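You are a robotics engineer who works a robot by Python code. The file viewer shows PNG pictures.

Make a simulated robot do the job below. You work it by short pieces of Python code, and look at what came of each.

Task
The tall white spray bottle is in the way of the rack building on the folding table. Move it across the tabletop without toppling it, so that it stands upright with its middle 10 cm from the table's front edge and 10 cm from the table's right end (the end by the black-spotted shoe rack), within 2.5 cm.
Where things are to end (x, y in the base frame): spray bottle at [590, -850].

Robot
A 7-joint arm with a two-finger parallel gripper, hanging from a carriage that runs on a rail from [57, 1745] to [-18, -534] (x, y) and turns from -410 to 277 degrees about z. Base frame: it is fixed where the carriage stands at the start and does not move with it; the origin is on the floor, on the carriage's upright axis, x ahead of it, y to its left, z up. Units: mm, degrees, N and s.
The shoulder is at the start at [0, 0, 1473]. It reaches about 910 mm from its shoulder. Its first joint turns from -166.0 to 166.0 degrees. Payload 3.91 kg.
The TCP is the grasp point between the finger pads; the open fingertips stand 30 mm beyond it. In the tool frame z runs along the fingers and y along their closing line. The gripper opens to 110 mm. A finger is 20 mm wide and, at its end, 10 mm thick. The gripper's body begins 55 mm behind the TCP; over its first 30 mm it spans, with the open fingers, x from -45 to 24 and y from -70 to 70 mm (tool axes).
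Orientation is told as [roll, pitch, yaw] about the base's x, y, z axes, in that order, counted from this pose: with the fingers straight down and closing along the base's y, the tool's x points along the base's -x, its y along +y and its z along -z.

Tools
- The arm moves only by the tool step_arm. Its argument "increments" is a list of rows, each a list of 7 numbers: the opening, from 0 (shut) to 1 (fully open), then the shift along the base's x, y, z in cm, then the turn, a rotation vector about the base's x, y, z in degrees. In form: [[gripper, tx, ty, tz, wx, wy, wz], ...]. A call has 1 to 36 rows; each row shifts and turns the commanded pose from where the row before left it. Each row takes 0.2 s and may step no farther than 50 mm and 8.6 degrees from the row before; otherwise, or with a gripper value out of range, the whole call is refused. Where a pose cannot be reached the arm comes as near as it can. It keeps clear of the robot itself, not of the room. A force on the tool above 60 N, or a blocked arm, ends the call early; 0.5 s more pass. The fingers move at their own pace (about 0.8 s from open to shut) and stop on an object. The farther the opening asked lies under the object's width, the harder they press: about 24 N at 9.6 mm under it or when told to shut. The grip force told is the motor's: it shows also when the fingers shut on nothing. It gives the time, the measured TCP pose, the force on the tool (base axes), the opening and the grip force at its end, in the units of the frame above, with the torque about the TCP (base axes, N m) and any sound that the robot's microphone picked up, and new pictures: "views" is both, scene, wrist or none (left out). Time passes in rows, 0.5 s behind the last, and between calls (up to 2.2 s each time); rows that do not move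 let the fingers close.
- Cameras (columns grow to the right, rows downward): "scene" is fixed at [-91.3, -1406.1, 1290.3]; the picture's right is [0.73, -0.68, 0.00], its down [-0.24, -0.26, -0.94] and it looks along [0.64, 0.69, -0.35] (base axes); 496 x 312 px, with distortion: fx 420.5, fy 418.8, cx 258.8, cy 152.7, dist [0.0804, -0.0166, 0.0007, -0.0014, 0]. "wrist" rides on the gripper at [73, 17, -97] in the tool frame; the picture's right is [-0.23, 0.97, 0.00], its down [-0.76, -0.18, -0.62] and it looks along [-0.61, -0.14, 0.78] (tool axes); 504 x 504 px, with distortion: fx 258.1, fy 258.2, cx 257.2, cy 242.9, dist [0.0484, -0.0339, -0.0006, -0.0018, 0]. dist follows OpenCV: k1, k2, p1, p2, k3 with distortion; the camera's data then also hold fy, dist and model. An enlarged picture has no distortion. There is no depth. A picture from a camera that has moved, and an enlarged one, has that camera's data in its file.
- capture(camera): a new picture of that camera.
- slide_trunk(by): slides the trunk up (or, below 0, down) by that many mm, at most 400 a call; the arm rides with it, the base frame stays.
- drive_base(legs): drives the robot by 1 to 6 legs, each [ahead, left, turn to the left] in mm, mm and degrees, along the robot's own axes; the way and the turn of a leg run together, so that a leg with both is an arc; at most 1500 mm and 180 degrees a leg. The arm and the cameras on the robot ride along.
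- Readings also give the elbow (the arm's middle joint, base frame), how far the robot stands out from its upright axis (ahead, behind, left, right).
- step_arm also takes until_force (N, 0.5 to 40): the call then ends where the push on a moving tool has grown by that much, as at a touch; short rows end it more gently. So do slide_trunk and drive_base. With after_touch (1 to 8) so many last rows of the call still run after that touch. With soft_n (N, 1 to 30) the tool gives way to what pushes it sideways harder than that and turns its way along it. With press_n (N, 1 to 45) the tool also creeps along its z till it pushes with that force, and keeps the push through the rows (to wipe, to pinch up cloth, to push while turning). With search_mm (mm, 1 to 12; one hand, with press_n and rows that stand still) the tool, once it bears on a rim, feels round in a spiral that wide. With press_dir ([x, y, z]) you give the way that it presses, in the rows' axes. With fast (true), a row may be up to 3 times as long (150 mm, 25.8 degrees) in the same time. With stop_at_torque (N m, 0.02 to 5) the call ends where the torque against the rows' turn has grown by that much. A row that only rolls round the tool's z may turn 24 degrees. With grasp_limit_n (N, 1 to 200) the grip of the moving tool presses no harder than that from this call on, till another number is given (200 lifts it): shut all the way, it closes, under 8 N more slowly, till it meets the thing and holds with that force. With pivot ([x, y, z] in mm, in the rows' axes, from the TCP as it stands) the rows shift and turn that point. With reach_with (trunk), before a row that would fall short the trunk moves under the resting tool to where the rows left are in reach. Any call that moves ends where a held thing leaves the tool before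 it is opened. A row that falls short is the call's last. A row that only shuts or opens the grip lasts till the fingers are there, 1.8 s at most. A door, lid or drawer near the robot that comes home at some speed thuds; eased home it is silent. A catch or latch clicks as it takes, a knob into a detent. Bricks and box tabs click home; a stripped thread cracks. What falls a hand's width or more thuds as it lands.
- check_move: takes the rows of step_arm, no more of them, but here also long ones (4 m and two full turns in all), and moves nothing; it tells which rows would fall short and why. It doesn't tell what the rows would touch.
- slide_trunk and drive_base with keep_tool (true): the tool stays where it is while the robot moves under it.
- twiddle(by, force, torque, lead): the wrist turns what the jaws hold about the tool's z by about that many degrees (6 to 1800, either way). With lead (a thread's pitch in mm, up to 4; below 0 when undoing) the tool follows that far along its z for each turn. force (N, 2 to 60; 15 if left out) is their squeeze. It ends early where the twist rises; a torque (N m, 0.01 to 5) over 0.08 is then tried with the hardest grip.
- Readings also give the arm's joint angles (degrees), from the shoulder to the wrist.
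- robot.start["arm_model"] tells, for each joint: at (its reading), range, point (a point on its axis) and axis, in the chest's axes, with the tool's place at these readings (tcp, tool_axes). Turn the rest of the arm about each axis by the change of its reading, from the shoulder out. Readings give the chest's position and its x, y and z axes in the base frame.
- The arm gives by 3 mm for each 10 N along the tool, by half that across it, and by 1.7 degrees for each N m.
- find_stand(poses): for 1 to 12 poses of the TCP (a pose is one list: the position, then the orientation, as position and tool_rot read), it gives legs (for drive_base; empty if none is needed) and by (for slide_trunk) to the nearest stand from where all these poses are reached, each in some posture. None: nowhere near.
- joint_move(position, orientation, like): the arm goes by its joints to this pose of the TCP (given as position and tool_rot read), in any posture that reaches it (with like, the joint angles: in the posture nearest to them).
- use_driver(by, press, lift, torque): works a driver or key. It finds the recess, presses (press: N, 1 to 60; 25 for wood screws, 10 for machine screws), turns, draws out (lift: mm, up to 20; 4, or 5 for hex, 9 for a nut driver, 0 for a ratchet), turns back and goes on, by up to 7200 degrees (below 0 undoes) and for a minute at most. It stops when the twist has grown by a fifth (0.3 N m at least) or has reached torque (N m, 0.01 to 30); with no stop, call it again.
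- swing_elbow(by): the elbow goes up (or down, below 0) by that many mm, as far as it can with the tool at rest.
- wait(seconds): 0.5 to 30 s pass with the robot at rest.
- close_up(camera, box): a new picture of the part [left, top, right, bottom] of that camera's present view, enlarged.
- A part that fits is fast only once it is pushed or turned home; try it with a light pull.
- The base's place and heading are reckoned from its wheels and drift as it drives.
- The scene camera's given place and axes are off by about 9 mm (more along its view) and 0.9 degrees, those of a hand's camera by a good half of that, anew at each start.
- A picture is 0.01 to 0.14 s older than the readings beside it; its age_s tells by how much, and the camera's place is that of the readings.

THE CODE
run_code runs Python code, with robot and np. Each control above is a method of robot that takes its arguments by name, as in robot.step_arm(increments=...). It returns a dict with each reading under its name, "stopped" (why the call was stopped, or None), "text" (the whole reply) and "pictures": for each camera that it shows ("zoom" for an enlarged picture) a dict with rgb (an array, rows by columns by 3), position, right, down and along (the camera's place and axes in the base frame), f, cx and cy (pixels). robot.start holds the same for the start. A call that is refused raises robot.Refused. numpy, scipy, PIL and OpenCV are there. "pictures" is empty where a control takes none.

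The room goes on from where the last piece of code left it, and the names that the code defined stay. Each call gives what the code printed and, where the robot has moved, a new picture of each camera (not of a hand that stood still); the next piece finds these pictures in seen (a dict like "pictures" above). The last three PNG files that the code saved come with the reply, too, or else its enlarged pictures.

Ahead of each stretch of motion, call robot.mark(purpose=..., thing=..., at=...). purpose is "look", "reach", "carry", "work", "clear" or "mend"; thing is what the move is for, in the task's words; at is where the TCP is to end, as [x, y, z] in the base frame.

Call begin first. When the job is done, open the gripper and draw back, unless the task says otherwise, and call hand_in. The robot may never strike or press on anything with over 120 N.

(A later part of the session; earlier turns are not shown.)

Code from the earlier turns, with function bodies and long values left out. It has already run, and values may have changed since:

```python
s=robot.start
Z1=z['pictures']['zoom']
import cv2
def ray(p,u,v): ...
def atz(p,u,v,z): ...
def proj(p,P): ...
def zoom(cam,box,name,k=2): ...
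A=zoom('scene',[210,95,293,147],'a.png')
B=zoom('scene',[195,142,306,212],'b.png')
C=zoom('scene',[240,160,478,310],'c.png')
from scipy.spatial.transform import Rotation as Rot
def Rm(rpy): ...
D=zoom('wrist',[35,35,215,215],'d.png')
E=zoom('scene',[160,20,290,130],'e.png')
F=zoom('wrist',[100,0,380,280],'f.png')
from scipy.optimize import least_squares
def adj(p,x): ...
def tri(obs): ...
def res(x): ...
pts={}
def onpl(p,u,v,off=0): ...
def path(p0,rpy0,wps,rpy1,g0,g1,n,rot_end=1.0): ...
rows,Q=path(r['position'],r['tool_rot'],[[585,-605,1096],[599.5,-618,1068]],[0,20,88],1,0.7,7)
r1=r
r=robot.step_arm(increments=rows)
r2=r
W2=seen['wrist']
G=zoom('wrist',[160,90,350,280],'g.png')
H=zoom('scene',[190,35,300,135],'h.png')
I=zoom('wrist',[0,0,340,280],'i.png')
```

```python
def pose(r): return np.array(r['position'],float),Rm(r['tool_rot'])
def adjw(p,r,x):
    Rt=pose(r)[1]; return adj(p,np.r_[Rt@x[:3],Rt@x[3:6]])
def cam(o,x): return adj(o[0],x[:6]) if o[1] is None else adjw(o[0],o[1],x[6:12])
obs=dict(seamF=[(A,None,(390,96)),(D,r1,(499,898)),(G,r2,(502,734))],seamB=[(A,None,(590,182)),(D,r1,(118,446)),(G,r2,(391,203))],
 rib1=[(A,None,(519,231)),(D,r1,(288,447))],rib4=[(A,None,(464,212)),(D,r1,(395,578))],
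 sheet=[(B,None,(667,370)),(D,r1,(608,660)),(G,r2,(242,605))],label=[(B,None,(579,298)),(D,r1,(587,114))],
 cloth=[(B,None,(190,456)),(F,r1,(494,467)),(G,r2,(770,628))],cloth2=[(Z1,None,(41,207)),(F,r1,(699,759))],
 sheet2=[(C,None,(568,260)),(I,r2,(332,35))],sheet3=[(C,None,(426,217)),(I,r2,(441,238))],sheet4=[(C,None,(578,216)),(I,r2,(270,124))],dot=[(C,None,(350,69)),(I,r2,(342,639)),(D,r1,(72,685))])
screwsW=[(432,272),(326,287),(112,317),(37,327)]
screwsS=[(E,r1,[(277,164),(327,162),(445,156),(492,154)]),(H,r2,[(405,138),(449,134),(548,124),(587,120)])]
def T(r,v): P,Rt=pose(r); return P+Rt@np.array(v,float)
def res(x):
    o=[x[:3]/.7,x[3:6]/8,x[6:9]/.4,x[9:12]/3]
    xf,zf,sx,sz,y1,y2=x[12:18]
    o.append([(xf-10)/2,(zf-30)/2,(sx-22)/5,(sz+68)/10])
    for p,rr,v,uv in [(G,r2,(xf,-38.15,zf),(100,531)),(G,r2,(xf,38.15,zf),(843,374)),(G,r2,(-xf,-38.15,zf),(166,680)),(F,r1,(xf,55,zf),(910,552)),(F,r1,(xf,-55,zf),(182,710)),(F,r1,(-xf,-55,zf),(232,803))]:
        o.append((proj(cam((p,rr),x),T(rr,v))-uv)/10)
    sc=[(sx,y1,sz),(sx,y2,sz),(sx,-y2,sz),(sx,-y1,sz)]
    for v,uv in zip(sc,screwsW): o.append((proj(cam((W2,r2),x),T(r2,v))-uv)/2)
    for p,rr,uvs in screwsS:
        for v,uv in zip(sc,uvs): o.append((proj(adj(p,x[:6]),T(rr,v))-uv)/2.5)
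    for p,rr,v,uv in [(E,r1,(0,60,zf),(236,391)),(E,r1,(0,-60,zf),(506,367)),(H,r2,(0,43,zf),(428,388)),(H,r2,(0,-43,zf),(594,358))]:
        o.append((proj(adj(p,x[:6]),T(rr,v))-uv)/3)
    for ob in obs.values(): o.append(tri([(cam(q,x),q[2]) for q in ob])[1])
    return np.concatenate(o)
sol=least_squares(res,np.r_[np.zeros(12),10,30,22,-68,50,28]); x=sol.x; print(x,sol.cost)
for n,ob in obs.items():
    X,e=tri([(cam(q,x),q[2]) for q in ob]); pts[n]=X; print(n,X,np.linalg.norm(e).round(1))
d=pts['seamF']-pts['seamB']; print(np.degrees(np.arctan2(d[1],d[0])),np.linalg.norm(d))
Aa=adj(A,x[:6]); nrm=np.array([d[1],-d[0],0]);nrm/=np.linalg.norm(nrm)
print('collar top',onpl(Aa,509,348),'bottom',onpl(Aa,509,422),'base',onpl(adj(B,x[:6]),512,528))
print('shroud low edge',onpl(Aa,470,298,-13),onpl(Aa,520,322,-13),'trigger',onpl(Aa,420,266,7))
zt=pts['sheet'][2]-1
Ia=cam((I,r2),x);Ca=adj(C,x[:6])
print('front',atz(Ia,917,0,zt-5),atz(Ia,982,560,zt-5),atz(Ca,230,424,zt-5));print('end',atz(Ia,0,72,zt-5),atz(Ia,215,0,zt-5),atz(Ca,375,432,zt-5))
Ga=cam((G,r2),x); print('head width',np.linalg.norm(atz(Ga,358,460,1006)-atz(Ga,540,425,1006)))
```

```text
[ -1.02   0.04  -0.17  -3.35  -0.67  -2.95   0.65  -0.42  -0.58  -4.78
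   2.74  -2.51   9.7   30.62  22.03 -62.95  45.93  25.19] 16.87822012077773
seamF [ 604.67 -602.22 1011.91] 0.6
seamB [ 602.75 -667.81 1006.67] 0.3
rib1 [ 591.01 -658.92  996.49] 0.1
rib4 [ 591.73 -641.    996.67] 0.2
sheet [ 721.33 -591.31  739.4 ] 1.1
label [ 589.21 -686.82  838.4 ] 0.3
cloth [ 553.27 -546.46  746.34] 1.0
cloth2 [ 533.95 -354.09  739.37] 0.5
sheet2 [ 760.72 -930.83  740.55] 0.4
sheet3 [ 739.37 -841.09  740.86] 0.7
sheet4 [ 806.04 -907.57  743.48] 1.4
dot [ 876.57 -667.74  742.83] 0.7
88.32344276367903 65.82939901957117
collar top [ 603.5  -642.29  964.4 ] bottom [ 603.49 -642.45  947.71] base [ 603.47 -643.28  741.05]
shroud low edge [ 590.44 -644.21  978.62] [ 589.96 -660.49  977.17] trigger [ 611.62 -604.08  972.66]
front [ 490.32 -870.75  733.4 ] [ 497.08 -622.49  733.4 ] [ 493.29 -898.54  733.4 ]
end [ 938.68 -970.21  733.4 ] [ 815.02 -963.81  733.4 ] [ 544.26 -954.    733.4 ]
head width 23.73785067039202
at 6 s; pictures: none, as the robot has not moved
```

```python
robot.mark(purpose='reach',thing='spray bottle',at=[603.5,-640,999])
fs=robot.find_stand(poses=[[603.5,-640,999,0,20,88],[592,-851,995,0,20,98],[590,-825,1075,0,20,98],[599,-621,1069,0,20,88]]); print(fs['text'])
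if fs['legs']:
    r=robot.drive_base(legs=fs['legs'],keep_tool=True); print(r['text'])
    if not r['stopped']:
        r=robot.slide_trunk(by=fs['by'],keep_tool=True); print(r['text'])
```

```text
legs: [[-126.7, -31.8, 0.0]]
by: -200.0
time: 9.1
position: [600.1, -619.5, 1067.3]
tool_rot: [0.2, 19.9, 88.0]
ft_force: [-0.4, -0.9, 0.1]
wrist_torque: [0.02, 0.02, 0.01]
width: 76.3
grip_force: 0.0
joint angles: [88.3, 46.3, -26.9, 54.8, -0.7, -100.4, -83.5]
elbow: [260.1, -584.1, 1252.4]
trunk travel left (down, up): [-395.0, 185.0]
robot x, y, heading: [-15.7, -535.2, 74.0]
stands out: [329.0, 94.0, 94.0, 673.0]
chest position: [-17.6, -532.1, 1471.7]
chest axes: [[0.2759, 0.9612, 0.0001], [-0.9612, 0.2759, 0.0], [0.0, -0.0001, 1.0]]
time: 11.1
position: [600.4, -619.3, 1068.8]
tool_rot: [0.1, 19.9, 88.0]
ft_force: [0.0, -0.1, -0.7]
wrist_torque: [-0.02, 0.0, 0.02]
width: 76.3
grip_force: 0.0
joint angles: [89.4, 50.1, -26.1, 64.9, -0.1, -113.4, -86.3]
elbow: [269.7, -593.2, 1170.5]
out of reach, approached as far as the arm can: row 1
trunk travel left (down, up): [-296.0, 284.0]
robot x, y, heading: [-15.7, -535.3, 74.0]
stands out: [329.0, 94.0, 94.0, 673.0]
chest position: [-17.5, -531.5, 1375.8]
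chest axes: [[0.2759, 0.9612, 0.0], [-0.9612, 0.2759, 0.0], [0.0, 0.0, 1.0]]
at 11 s; pictures: scene, wrist
```

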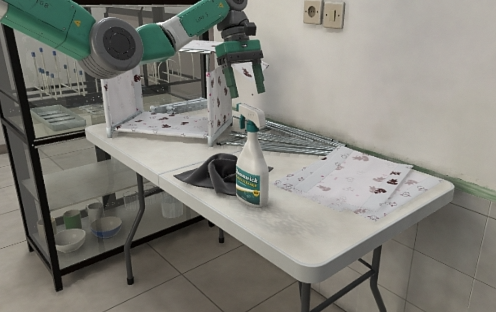

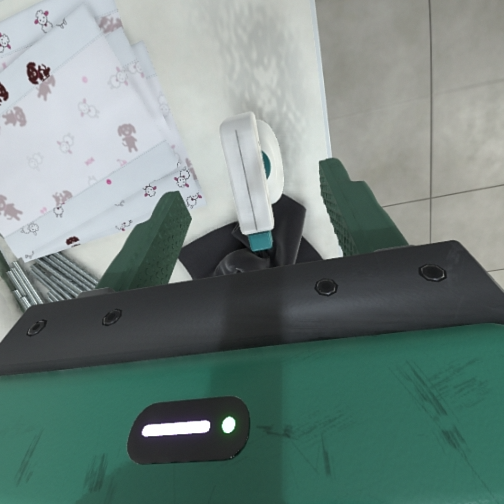

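```python
r3=r
G3=zoom('wrist',[160,90,350,280],'g.png')
P=np.array(r['position'])
for yaw in (0,10,20):
    d0=(np.array([603.5,-640,999])-P)/10
    rows=[[.7,*d0,0,0,0],[0,0,0,4,0,0,0],[0,-1.25,-21,0,0,0,yaw],[0,0,0,-4.6,0,0,0],[.7,0,2.6,8,0,0,0]]
    print(yaw,robot.check_move(increments=[[float(a) for a in q] for q in rows])['text'])
def match(a,b,uv,h=30):
    u,v=uv; t=a['rgb'][v-h:v+h+1,u-h:u+h+1]; w=b['rgb'][v-h-40:v+h+41,u-h-40:u+h+41]
    m=cv2.matchTemplate(w,t,cv2.TM_CCOEFF_NORMED); _,sc,_,l=cv2.minMaxLoc(m); return (u+l[0]-40,v+l[1]-40),sc
for n,uv in dict(seamF=(502,734),seamB=(391,203),sheet=(242,605),cloth=(770,628)).items():
    uv2,sc=match(G,G3,uv); print(n,uv2,round(sc,2),atz(cam((G3,r3),x),*uv2,pts[n][2]),pts[n])
```

```text
0 every row is in reach
10 every row is in reach
20 every row is in reach
seamF (512, 739) 0.99 [ 605.81 -602.21 1011.91] [ 604.67 -602.22 1011.91]
seamB (401, 210) 0.97 [ 603.86 -668.31 1006.67] [ 602.75 -667.81 1006.67]
sheet (248, 607) 0.94 [ 722.56 -590.57  739.4 ] [ 721.33 -591.31  739.4 ]
cloth (775, 629) 1.0 [ 555.02 -546.57  746.34] [ 553.27 -546.46  746.34]
at 11 s; pictures: scene, wrist, g.png
```

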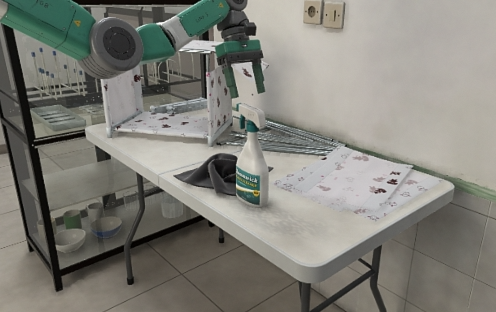

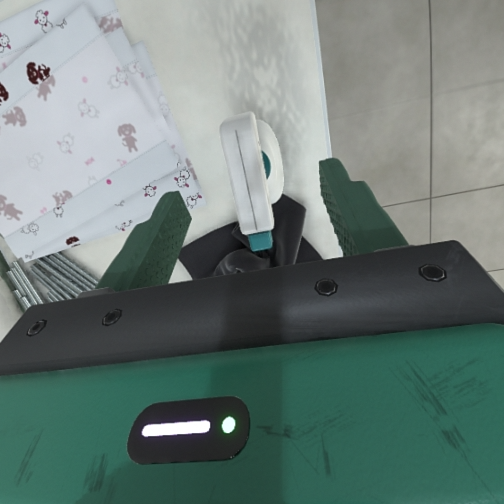

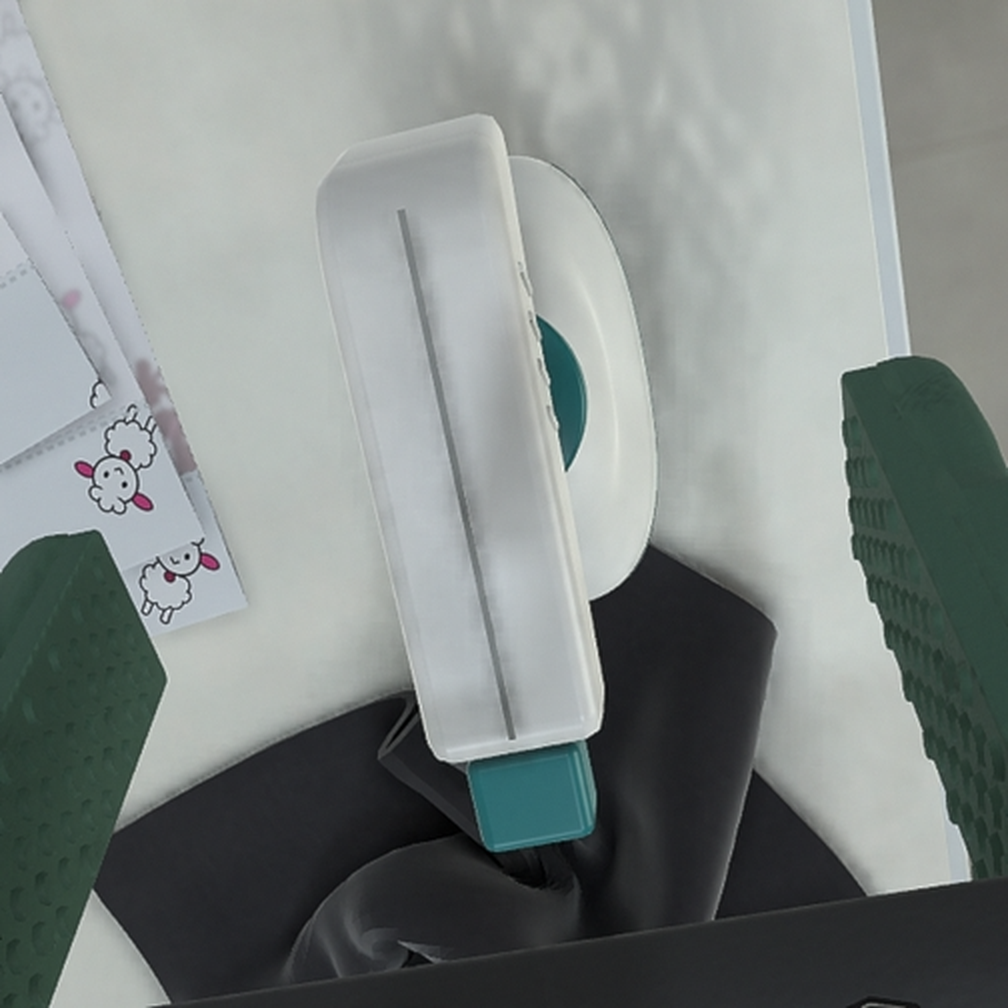

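```python
robot.mark(purpose='reach',thing='spray bottle',at=[604.6,-640,999])
rows,Q=path(r['position'],r['tool_rot'],[[604.8,-630,1034],[604.6,-640,999]],[0,20,88.3],0.7,0.5,6)
r=robot.step_arm(increments=rows); print(r['text'])
r4=r
G4=zoom('wrist',[140,90,380,330],'g.png')
H4=zoom('scene',[200,65,300,150],'h.png')
```

```text
time: 12.8
position: [604.6, -642.1, 998.5]
tool_rot: [0.4, 19.8, 88.5]
ft_force: [1.0, 0.1, -0.6]
wrist_torque: [0.0, -0.02, 0.0]
width: 56.4
grip_force: 0.1
joint angles: [90.0, 48.0, -26.1, 56.4, -0.7, -102.9, -86.8]
elbow: [263.6, -594.6, 1162.8]
joints allow a turn about the tool's z of: [280.0, -100.0]
trunk travel left (down, up): [-296.0, 284.0]
robot x, y, heading: [-15.7, -535.3, 74.0]
stands out: [329.0, 94.0, 94.0, 683.0]
chest position: [-17.4, -531.5, 1375.9]
chest axes: [[0.2759, 0.9612, 0.0], [-0.9612, 0.2759, -0.0001], [-0.0001, 0.0, 1.0]]
at 13 s; pictures: scene, wrist, g.png, h.png
```

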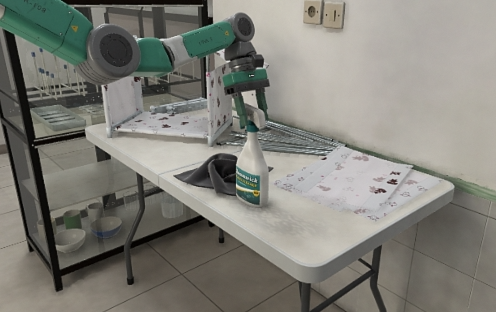

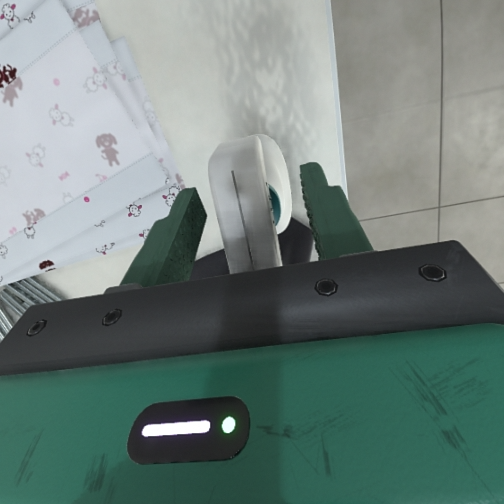

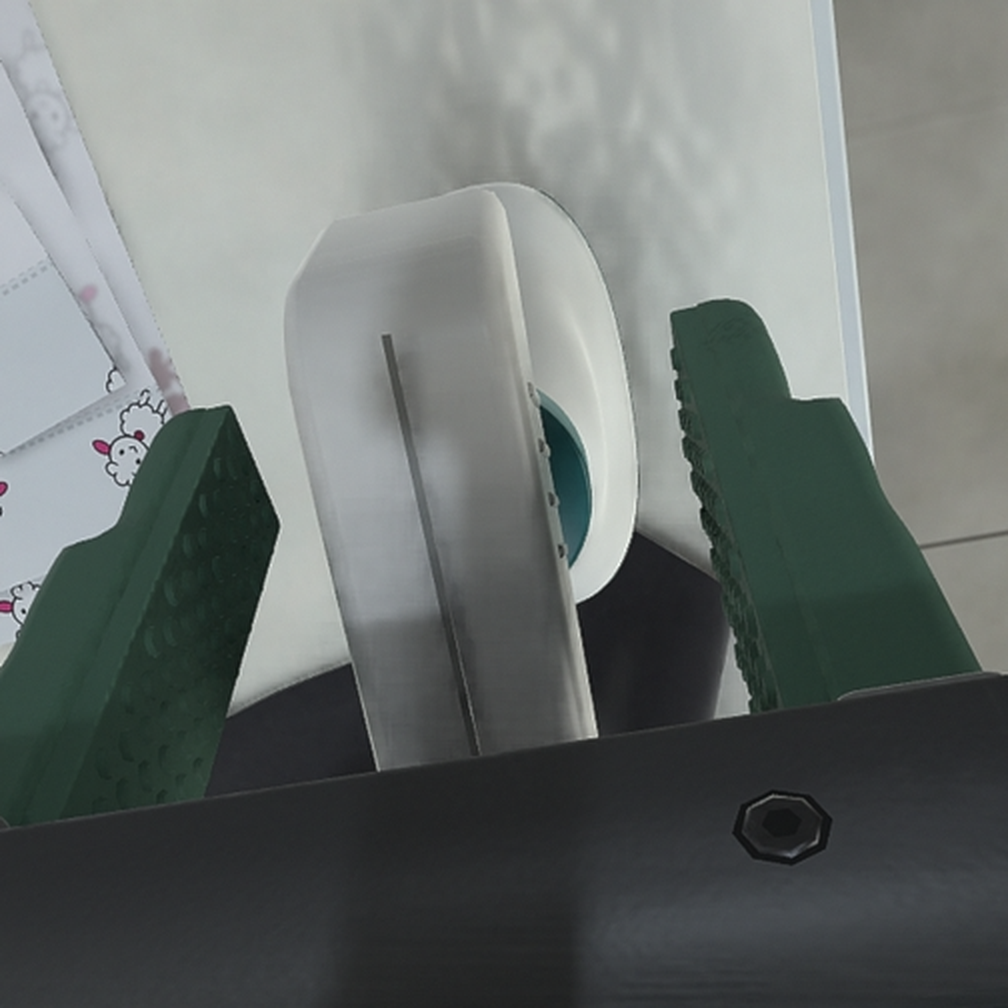

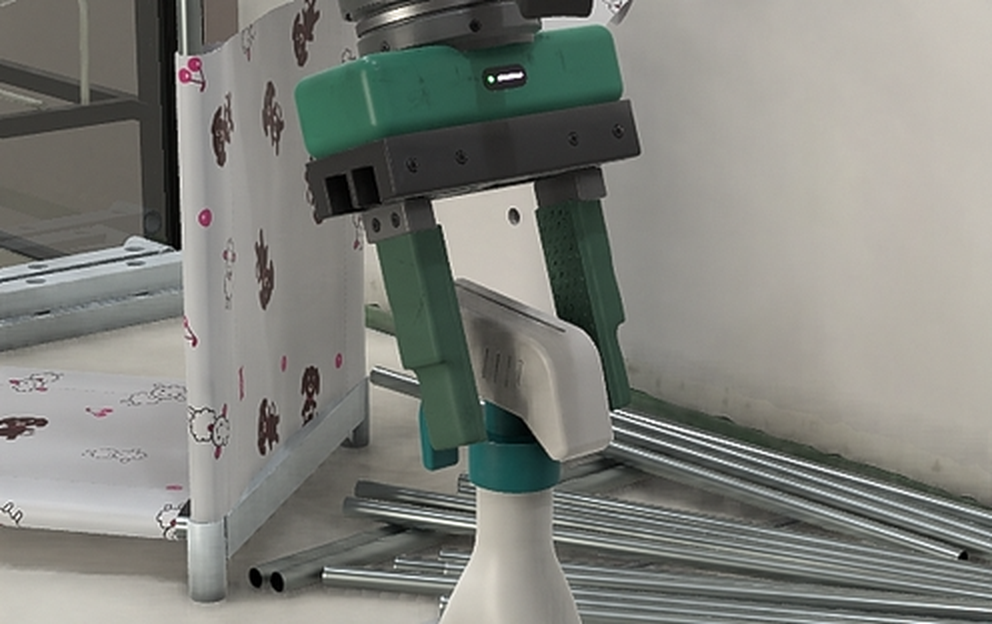

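```python
P,Rt=pose(r4)
Xb=atz(cam((G4,r4),x),387,335,pts['seamB'][2]); off=Rt.T@(Xb-P); print(Xb,off)
if abs(off[1])<2.5:
    robot.mark(purpose='reach',thing='spray bottle',at=[604.6,-642,999])
    r=robot.step_arm(increments=[[0,0,0,0,0,0,0]]); print(r['text']); r5=r
    G5=zoom('wrist',[140,90,380,330],'g.png')
    H5=zoom('scene',[190,80,320,215],'h.png')
```

```text
[ 602.88 -667.44 1006.67] [26.65  1.05  0.92]
time: 14.0
position: [605.3, -641.8, 998.7]
tool_rot: [-0.3, 19.9, 88.2]
ft_force: [0.3, 0.4, 3.0]
mean force: [0.39, 0.01, 1.41]
wrist_torque: [-0.09, -0.19, -0.01]
width: 24.1
grip_force: 23.8
joint angles: [90.2, 47.5, -26.2, 57.3, -1.0, -102.7, -86.5]
elbow: [263.0, -594.3, 1160.5]
joints allow a turn about the tool's z of: [280.0, -100.0]
trunk travel left (down, up): [-296.0, 284.0]
robot x, y, heading: [-15.7, -535.3, 74.0]
stands out: [329.0, 94.0, 94.0, 683.0]
chest position: [-17.3, -531.5, 1375.9]
chest axes: [[0.2759, 0.9612, 0.0001], [-0.9612, 0.2759, -0.0003], [-0.0003, 0.0, 1.0]]
at 14 s; pictures: scene, wrist, g.png, h.png
```

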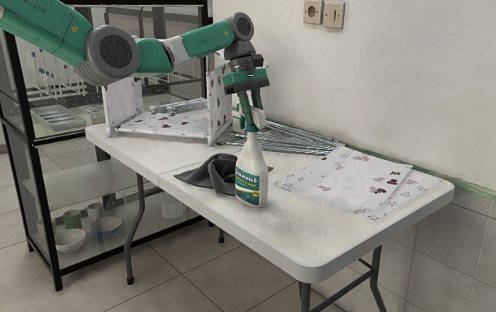

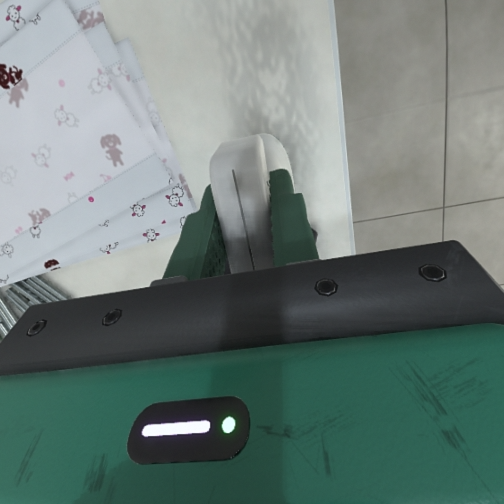

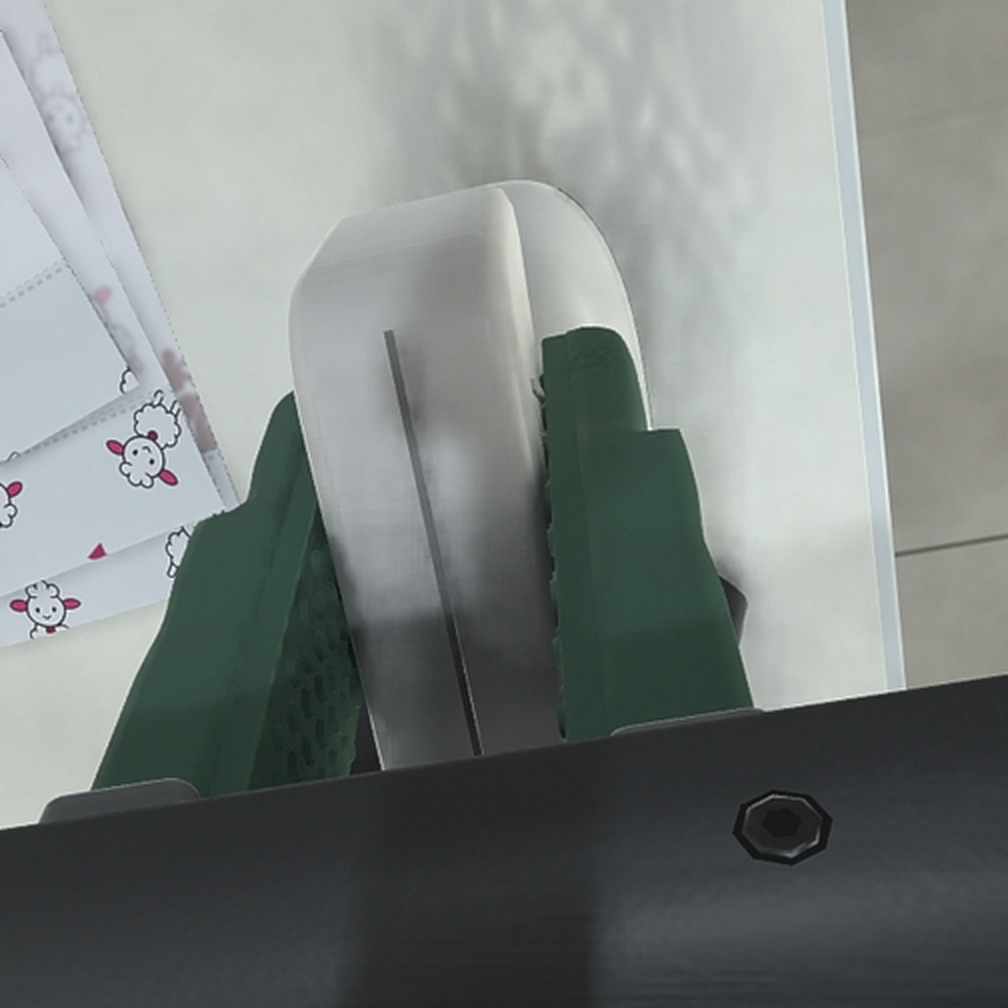

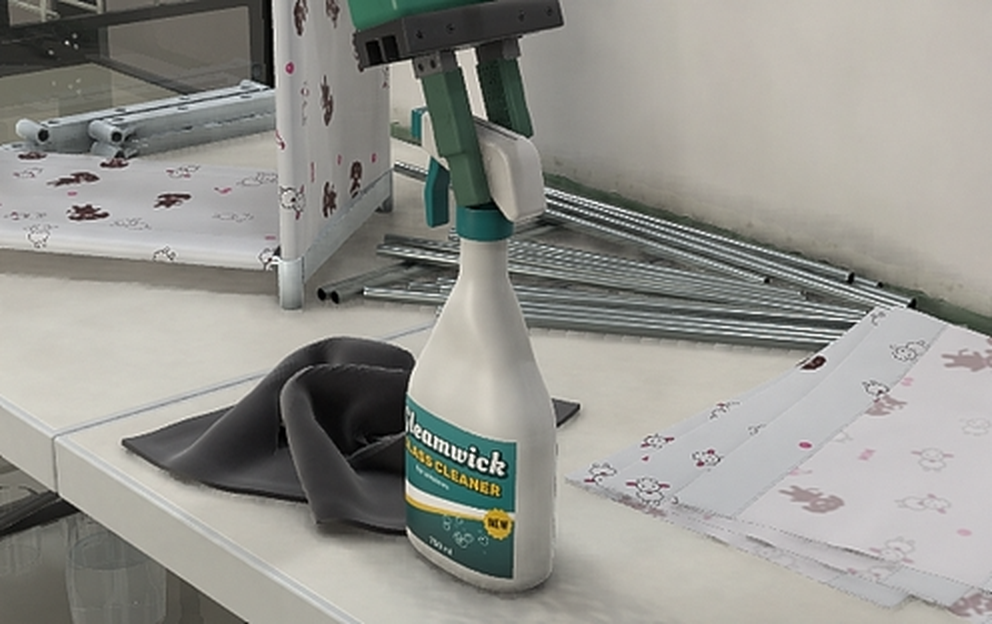

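```python
robot.mark(purpose='carry',thing='spray bottle',at=[593,-851,998])
rows,Q=path(r['position'],r['tool_rot'],[[605,-645,1055],[593,-851,1050],[593,-851,1012]],r['tool_rot'],0,0,14)
print(Q)
r=robot.step_arm(increments=rows); print(r['text']); r6=r
G6=zoom('wrist',[140,90,380,330],'g.png')
H6=zoom('scene',[220,110,400,290],'h.png')
I6=zoom('wrist',[60,0,400,300],'i.png')
```

```text
[[ 605.3  -641.8   998.7 ]
 [ 605.27 -642.25 1002.09]
 [ 605.03 -646.09 1010.82]
 [ 604.38 -656.77 1020.83]
 [ 603.38 -673.64 1029.09]
 [ 602.14 -694.7  1035.04]
 [ 600.75 -718.34 1038.82]
 [ 599.29 -743.25 1040.6 ]
 [ 597.83 -768.22 1040.51]
 [ 596.44 -792.09 1038.65]
 [ 595.18 -813.69 1035.07]
 [ 594.12 -831.74 1029.8 ]
 [ 593.37 -844.65 1022.85]
 [ 593.03 -850.44 1015.37]
 [ 593.   -851.   1012.  ]]
time: 15.9
position: [595.3, -757.9, 1041.8]
tool_rot: [0.1, 19.7, 88.5]
ft_force: [0.1, 0.5, -0.5]
wrist_torque: [0.01, 0.03, -0.02]
width: 0.0
grip_force: 18.4
joint angles: [99.8, 51.4, -24.4, 56.9, -0.7, -102.9, -98.1]
elbow: [257.7, -648.7, 1183.0]
joints allow a turn about the tool's z of: [290.0, -90.0]
trunk travel left (down, up): [-298.0, 282.0]
robot x, y, heading: [-15.7, -535.3, 74.0]
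stands out: [329.0, 107.0, 94.0, 708.0]
chest position: [-17.5, -531.6, 1375.9]
chest axes: [[0.2759, 0.9612, -0.0002], [-0.9612, 0.2759, 0.0], [0.0, 0.0002, 1.0]]
stopped in row 8: the held thing left the tool; the commanded pose is now the measured one
at 16 s; pictures: scene, wrist, g.png, h.png, i.png
```

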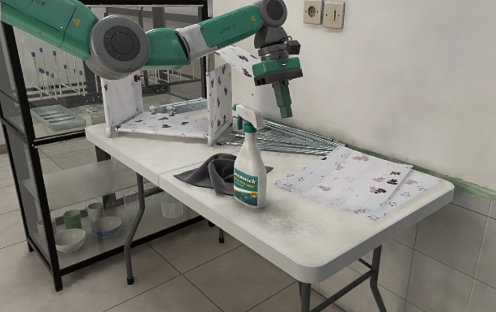

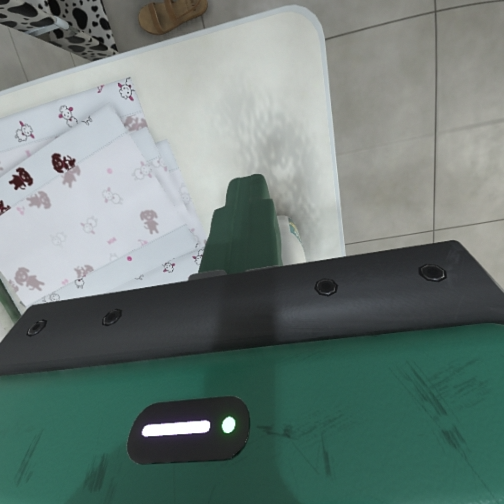

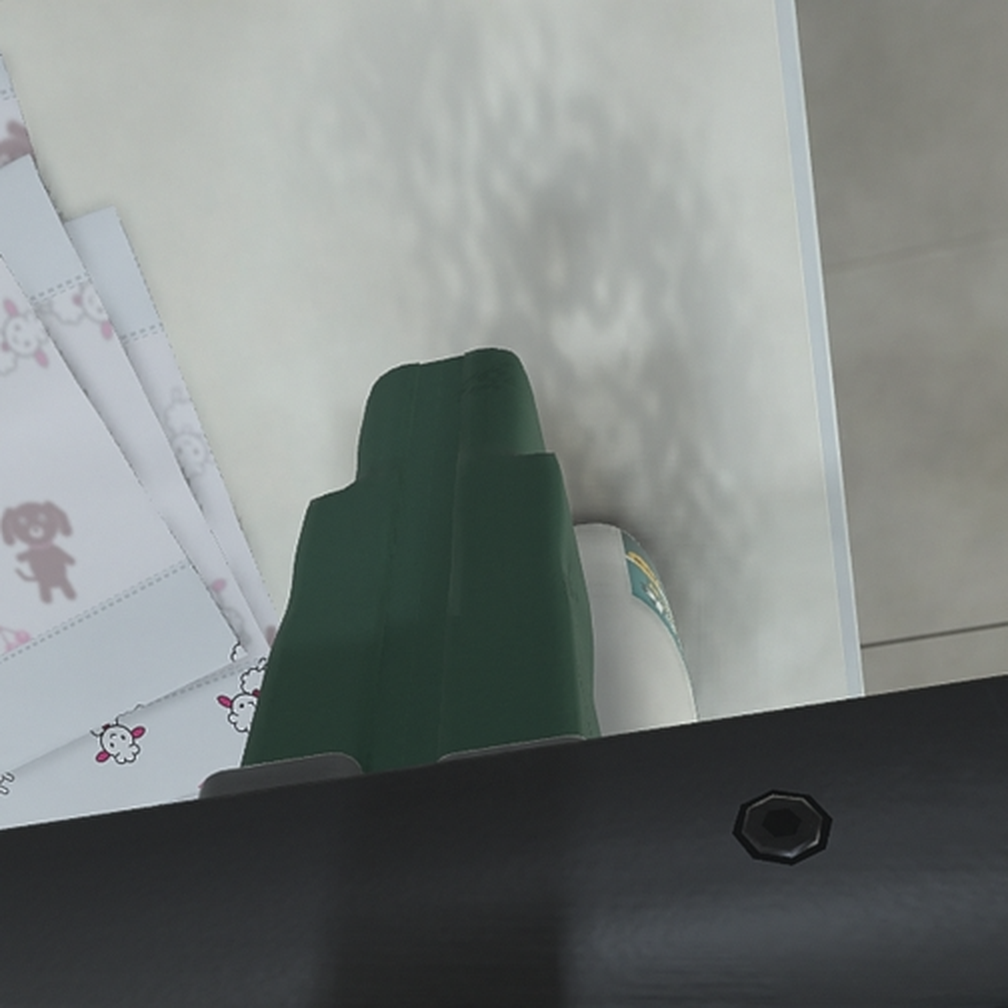

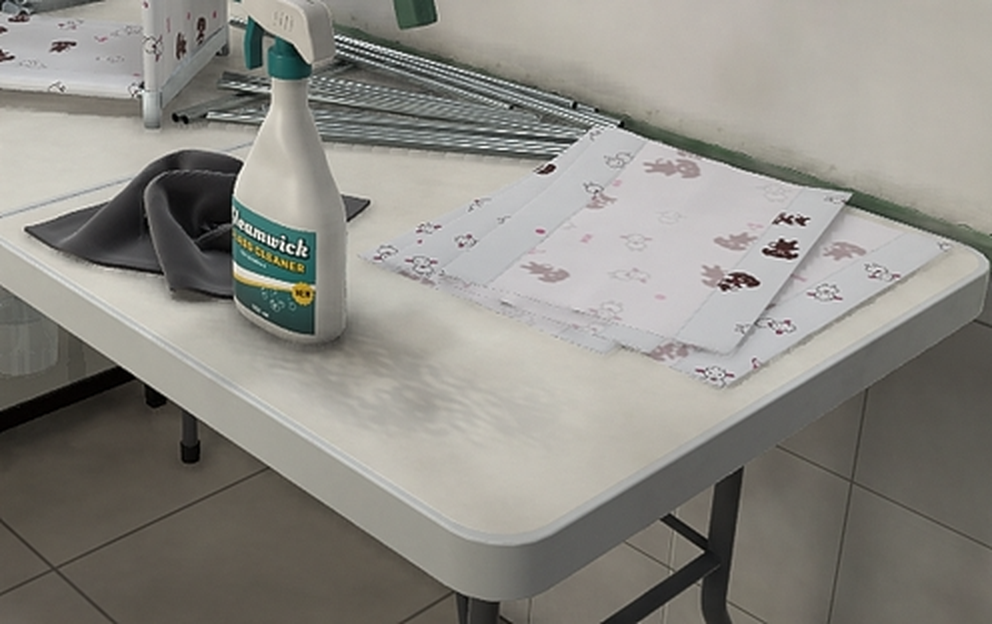

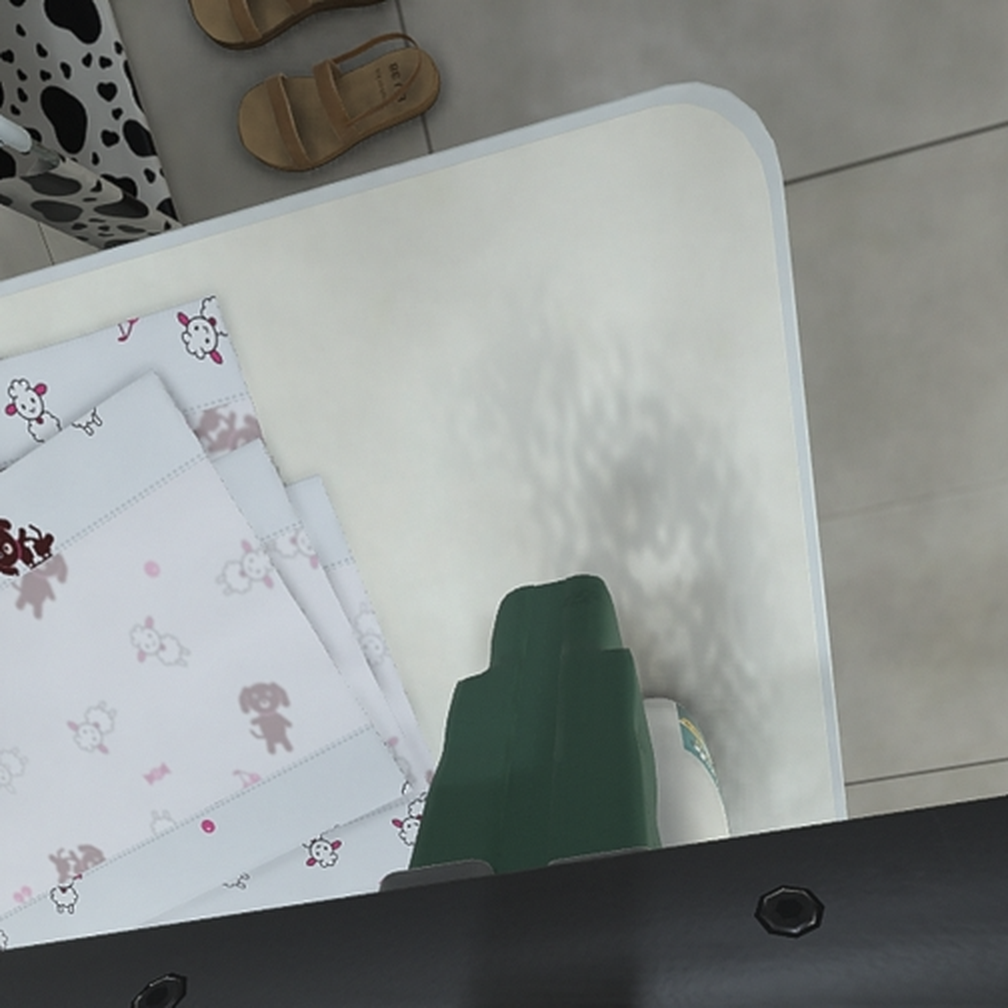

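```python
A7=zoom('scene',[210,95,293,147],'a.png')
B7=zoom('scene',[195,142,306,212],'b.png')
Aa7=adj(A7,x[:6])
new={}
for n,uv in dict(seamF=(390,96),seamB=(590,182)).items():
    uv2,sc=match(A,A7,uv,20); new[n]=atz(Aa7,*uv2,pts[n][2]); print(n,uv2,round(sc,2),new[n],atz(Aa,*uv,pts[n][2]))
Ba=adj(B,x[:6])
for n,uv,z in [('label',(579,298),838.4),('labelbot',(575,560),750),('new',(545,455),786)]:
    uv2,sc=match(B,B7,uv,20); print(n,uv2,round(sc,2),atz(Ba,*uv2,z),atz(Ba,*uv,z))
# body section from earlier views: label's top edge and silhouettes
Da=cam((D,r1),x); c0=np.array([603.5,-642.4,0]); hd=np.radians(88.3); e1=np.array([np.cos(hd),np.sin(hd),0]); e2=np.array([np.sin(hd),-np.cos(hd),0])
for uv in [(587,114),(680,180),(760,300),(830,420),(872,510),(871,565)]:
    X=atz(Da,*uv,838.4)-c0; print('label edge',X@e1,X@e2)
for uv in [(510,152),(560,175),(600,240),(632,360),(651,480),(635,560),(590,597)]:
    X=atz(Ga,*uv,845)-c0; print('sil',X@e1,X@e2)
for uv in [(367,300),(657,300),(370,460),(652,520)]:
    dd=ray(Ba,*uv); n2=np.array([dd[1],-dd[0],0]); n2/=np.linalg.norm(n2); print('support',(Ba['position']-c0)@n2,n2@e1,n2@e2)
I6a=cam((I6,r6),x)
print([atz(I6a,*uv,735) for uv in [(783,185),(846,810),(660,88),(182,228)]],atz(I6a,216,295,740.5))
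```

```text
seamF (359, 104) 0.98 [ 595.18 -602.82 1011.91] [ 604.78 -601.99 1011.91]
seamB (559, 188) 0.79 [ 594.93 -666.75 1006.67] [ 603.01 -667.55 1006.67]
label (559, 306) 0.99 [ 581.3  -687.07  838.4 ] [ 589.49 -686.82  838.4 ]
labelbot (556, 571) 0.98 [ 583.43 -684.84  750.  ] [ 592.38 -683.61  750.  ]
new (526, 465) 0.98 [ 575.73 -679.55  786.  ] [ 584.36 -678.49  786.  ]
label edge -44.70441564022644 -13.17382891764664
label edge -27.650138311421408 -22.506118762234568
label edge -3.1335249170789012 -23.543957574648722
label edge 22.675009209546797 -22.669033215084074
label edge 42.5826959959098 -19.768465333136046
label edge 52.62420165914613 -12.202261488762339
sil -46.72527041110442 -5.642494228963331
sil -39.69792493377579 -15.701633395293474
sil -24.481019983587835 -21.967282487537528
sil 2.6371502898317987 -24.423378781799645
sil 30.57642042108248 -23.963098204647224
sil 48.70528544045993 -16.78299012491766
sil 55.5513121907014 -4.2411355813235305
support -43.8875649538174 -0.6194735128221862 0.7850175583461435
support 44.12971499484779 -0.6839188003346234 0.7295581365106207
support -43.396126267375486 -0.6198464390941457 0.7847231307552414
support 44.08293942629518 -0.6838858050282293 0.729589066311229
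[array([ 491.29, -907.55,  735.  ]), array([ 500.45, -599.48,  735.  ]), array([ 537.82, -956.58,  735.  ]), array([ 771.48, -963.48,  735.  ])] [ 763.45 -931.17  740.5 ]
at 16 s; pictures: a.png, b.png
```

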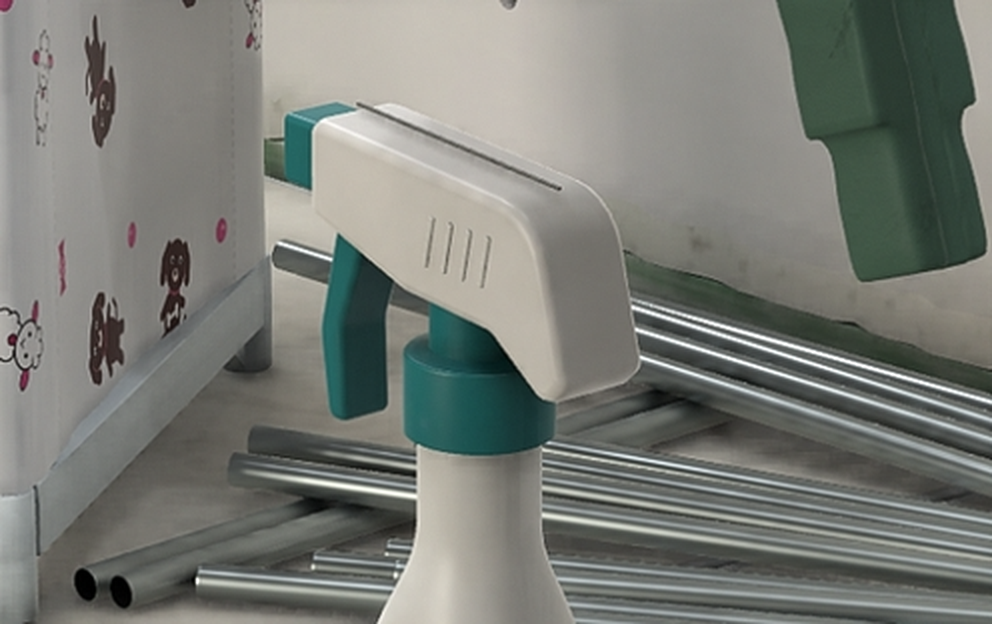

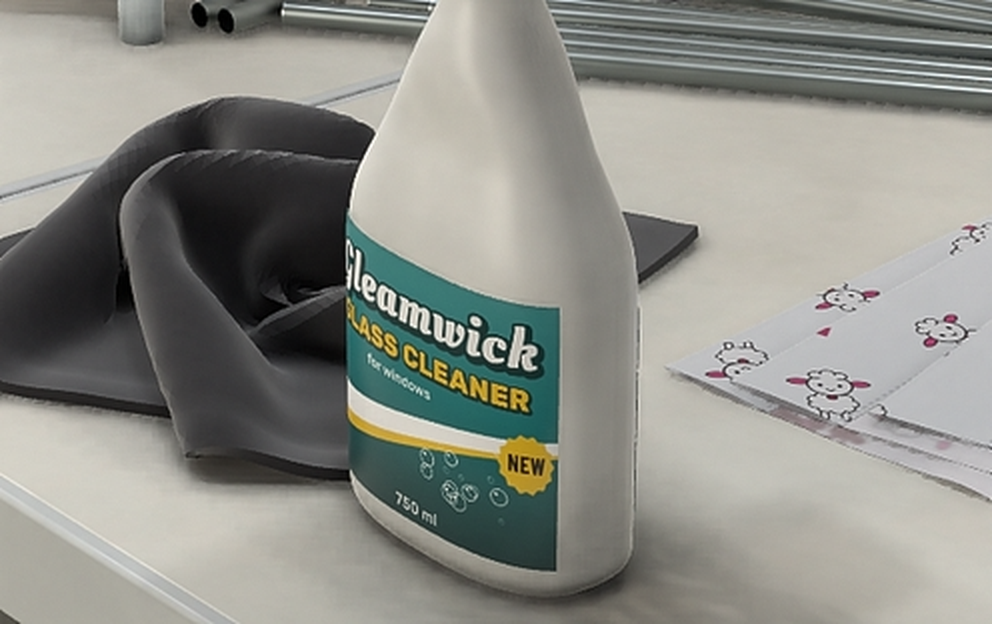

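```python
Fa=cam((F,r1),x)
for a,b in [((122,215),(507,770)),((150,335),(511,640)),((240,333),(270,628)),((165,158),(420,768)),((230,150),(320,748)),((220,97),(430,870))]:
    X,e=tri([(Ba,a),(Fa,b)]); print(X,np.linalg.norm(e).round(1))
# upper bound of cloth height from the scene silhouette, along the hand's track
for uv in [(140,130),(220,97),(300,102),(370,125),(165,158),(230,150),(340,160)]:
    dd=ray(Ba,*uv); print(uv,[(Ba['position']+dd*(yy-Ba['position'][1])/dd[1]).round() for yy in (-520,-480,-440)])
for uv in [(510,640),(507,770),(310,745),(290,720),(275,530),(300,610),(430,870),(250,820)]:
    print(uv,atz(Fa,*uv,760).round(),atz(Fa,*uv,795).round())
rows,Q=path(r['position'],r['tool_rot'],[[596,-720,1078],[597,-620,1075],[598,-535,1066]],[0,55,89.5],0,0.72,12)
print(Q); print(robot.check_move(increments=rows)['text'])
print(robot.find_stand(poses=[[598,-535,846,0,55,89.5],[597,-590,805,0,55,89.5],[593,-802,805,0,55,89.5],[593,-720,860,0,55,89.5]])['text'])
```

```text
[ 623.67 -415.25  768.42] 0.6
[ 589.29 -473.76  752.59] 2.7
[ 639.39 -524.89  773.09] 58.5
[ 637.77 -445.77  798.25] 19.2
[ 652.53 -481.69  814.45] 36.3
[ 687.51 -390.02  789.3 ] 1.0
(140, 130) [array([ 556., -520.,  850.]), array([ 586., -480.,  830.]), array([ 615., -440.,  810.])]
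(220, 97) [array([ 588., -520.,  853.]), array([ 619., -480.,  833.]), array([ 650., -440.,  814.])]
(300, 102) [array([ 621., -520.,  843.]), array([ 653., -480.,  823.]), array([ 686., -440.,  803.])]
(370, 125) [array([ 651., -520.,  827.]), array([ 684., -480.,  806.]), array([ 718., -440.,  785.])]
(165, 158) [array([ 566., -520.,  838.]), array([ 596., -480.,  818.]), array([ 625., -440.,  797.])]
(230, 150) [array([ 592., -520.,  834.]), array([ 623., -480.,  813.]), array([ 654., -440.,  793.])]
(340, 160) [array([ 638., -520.,  818.]), array([ 671., -480.,  797.]), array([ 704., -440.,  775.])]
(510, 640) [ 586. -476.  760.] [ 576. -489.  795.]
(507, 770) [ 627. -411.  760.] [ 613. -429.  795.]
(310, 745) [ 712. -475.  760.] [ 692. -488.  795.]
(290, 720) [ 712. -492.  760.] [ 692. -504.  795.]
(275, 530) [ 654. -574.  760.] [ 639. -580.  795.]
(300, 610) [ 668. -538.  760.] [ 652. -546.  795.]
(430, 870) [ 703. -372.  760.] [ 684. -393.  795.]
(250, 820) [ 774. -451.  760.] [ 749. -466.  795.]
[[ 595.3  -757.9  1041.8 ]
 [ 595.36 -754.52 1044.79]
 [ 595.53 -744.23 1051.81]
 [ 595.77 -727.06 1059.54]
 [ 596.06 -704.29 1065.74]
 [ 596.38 -677.78 1069.71]
 [ 596.7  -649.45 1071.56]
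 [ 597.02 -621.05 1071.75]
 [ 597.32 -594.26 1070.81]
 [ 597.59 -570.68 1069.28]
 [ 597.8  -551.9  1067.68]
 [ 597.95 -539.49 1066.47]
 [ 598.   -535.   1066.  ]]
every row is in reach
legs: None
by: None
at 16 s; pictures: scene, wrist
```

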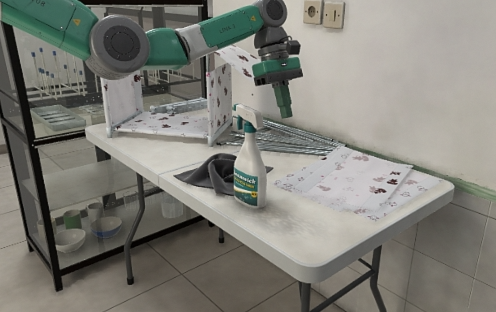

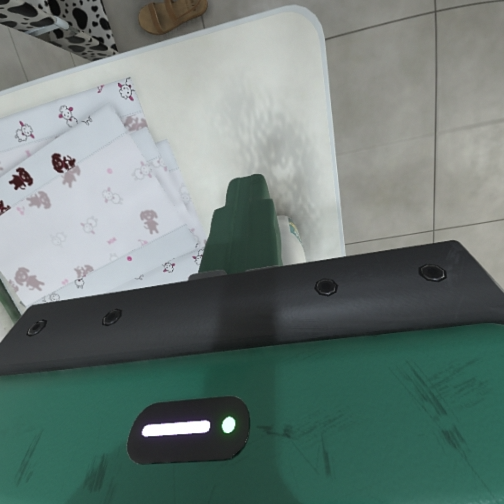

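```python
for pz in [[598,-535,846,0,55,89.5],[597,-590,805,0,55,89.5],[593,-802,805,0,55,89.5],[593,-720,860,0,55,89.5]]:
    print(pz,robot.find_stand(poses=[pz])['text'].replace('\n',' '))
am=s['arm_model']
def fk(q):
    Rr=np.eye(3);t=np.zeros(3);el=None
    for i in range(7):
        p=np.array(am['point'][i]);a=np.array(am['axis'][i])
        if i==3: el=Rr@p+t
        Ri=Rot.from_rotvec(a*np.radians(q[i]-am['at'][i])).as_matrix()
        t=t+Rr@(p-Ri@p);Rr=Rr@Ri
    return Rr@np.array(am['tcp'])+t,Rr@np.array(am['tool_axes']).T,el
Cx=np.array(r['chest axes']).T; Cp=np.array(r['chest position'])
def ik(P,rpy,q0,dz=0):
    lo,hi=np.array(am['range']).T
    def f(q):
        p,Rr,_=fk(q); return np.r_[Cx@p+Cp+[0,0,dz]-P,200*Rot.from_matrix(Cx@Rr@Rm(rpy).T).as_rotvec(),.02*(q-q0)]
    so=least_squares(f,q0,bounds=(lo,hi)); return so.x,np.linalg.norm(so.fun[:6]),Cx@fk(so.x)[2]+Cp+[0,0,dz]
for dz in (-220,-240):
    q=np.array(r['joint angles'])
    for P_,d_ in [([598,-540,842-dz],0),([597,-590,805],dz),([595,-700,805],dz),([593,-802,805],dz),([593,-720,860],dz)]:
        q,e,el=ik(np.array(P_),[0,55,89.5],q,d_); print(dz,P_,q.round(),round(e,1),el.round())
    rows,Q=path(r['position'],r['tool_rot'],[[596,-720,1078],[597,-620,850-dz],[598,-540,842-dz]],[0,55,89.5],0,0.72,12)
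    print(robot.check_move(increments=rows+[[.7,-.1,-5,-3.7,0,0,0],[0,-.4,-21.2,0,0,0,0],[.7,0,8,5.5,0,0,0]])['text'])
```

```text
[598, -535, 846, 0, 55, 89.5] legs: [[106.6, 26.9, 0.0]] by: -200.0
[597, -590, 805, 0, 55, 89.5] legs: [[53.3, 13.4, 0.0]] by: -200.0
[593, -802, 805, 0, 55, 89.5] legs: None by: None
[593, -720, 860, 0, 55, 89.5] legs: [] by: -200.0
-220 [598, -540, 1062] [  74.   52.  -36.   50.  -26. -115.  -78.] 0.0 [ 282. -511. 1182.]
-220 [597, -590, 805] [  79.   49.  -37.   49.  -26. -109.  -78.] 0.0 [ 272. -535.  946.]
-220 [595, -700, 805] [  91.   47.  -38.   54.  -28. -103.  -85.] 0.0 [ 256. -592.  933.]
-220 [593, -802, 805] [100.  48. -37.  52. -28. -94. -90.] 0.0 [ 249. -634.  940.]
-220 [593, -720, 860] [  95.   48.  -38.   62.  -29. -108.  -92.] 0.0 [ 255. -612.  939.]
every row is in reach
-240 [598, -540, 1082] [  70.   51.  -25.   52.  -37. -115.  -84.] 0.0 [ 277. -497. 1177.]
-240 [597, -590, 805] [  75.   47.  -25.   53.  -37. -109.  -84.] 0.0 [ 267. -521.  919.]
-240 [595, -700, 805] [  86.   44.  -25.   57.  -38. -103.  -92.] 0.0 [ 253. -574.  906.]
-240 [593, -802, 805] [ 95.  46. -24.  55. -38. -94. -97.] 0.0 [ 249. -616.  913.]
-240 [593, -720, 860] [  89.   46.  -25.   64.  -39. -107.  -99.] 0.0 [ 256. -590.  913.]
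every row is in reach
at 16 s; pictures: scene, wrist
```

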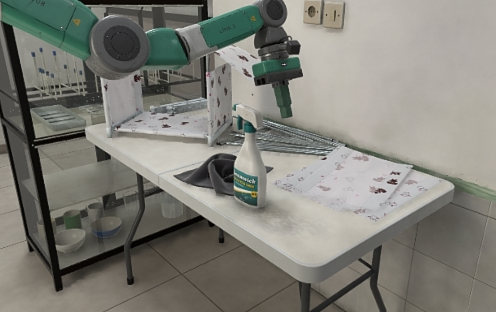

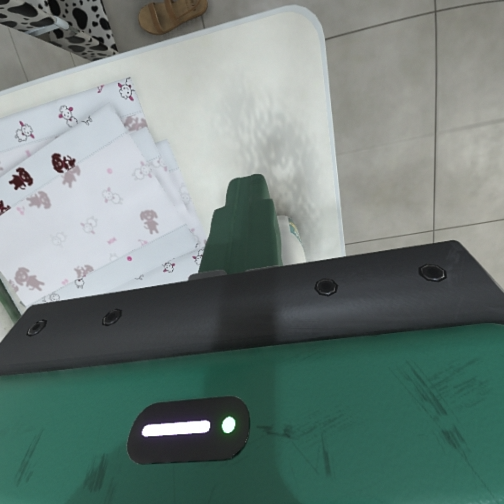

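```python
robot.mark(purpose='mend',thing='spray bottle',at=[597,-590,805])
rows,Q=path(r['position'],r['tool_rot'],[[596,-720,1078],[597,-620,1072],[598,-540,1062]],[0,55,89.5],0.05,0.75,11)
r=robot.step_arm(increments=rows); print(r['text']); r8=r
G8=zoom('wrist',[130,60,370,300],'g.png')
H8=zoom('scene',[140,30,320,215],'h.png')
```

```text
time: 18.8
position: [599.8, -539.7, 1061.3]
tool_rot: [-0.4, 55.0, 89.2]
ft_force: [0.3, -1.0, -0.4]
wrist_torque: [-0.01, -0.01, 0.01]
width: 83.3
grip_force: 0.1
joint angles: [74.8, 52.5, -37.5, 49.6, -24.5, -115.0, -77.5]
elbow: [279.4, -511.1, 1183.8]
joints allow a turn about the tool's z of: [260.0, -90.0]
trunk travel left (down, up): [-298.0, 282.0]
robot x, y, heading: [-15.7, -535.3, 74.0]
stands out: [387.0, 94.0, 94.0, 653.0]
chest position: [-17.5, -531.5, 1376.1]
chest axes: [[0.2759, 0.9612, 0.0], [-0.9612, 0.2759, 0.0], [0.0, 0.0, 1.0]]
at 19 s; pictures: scene, wrist, g.png, h.png
```

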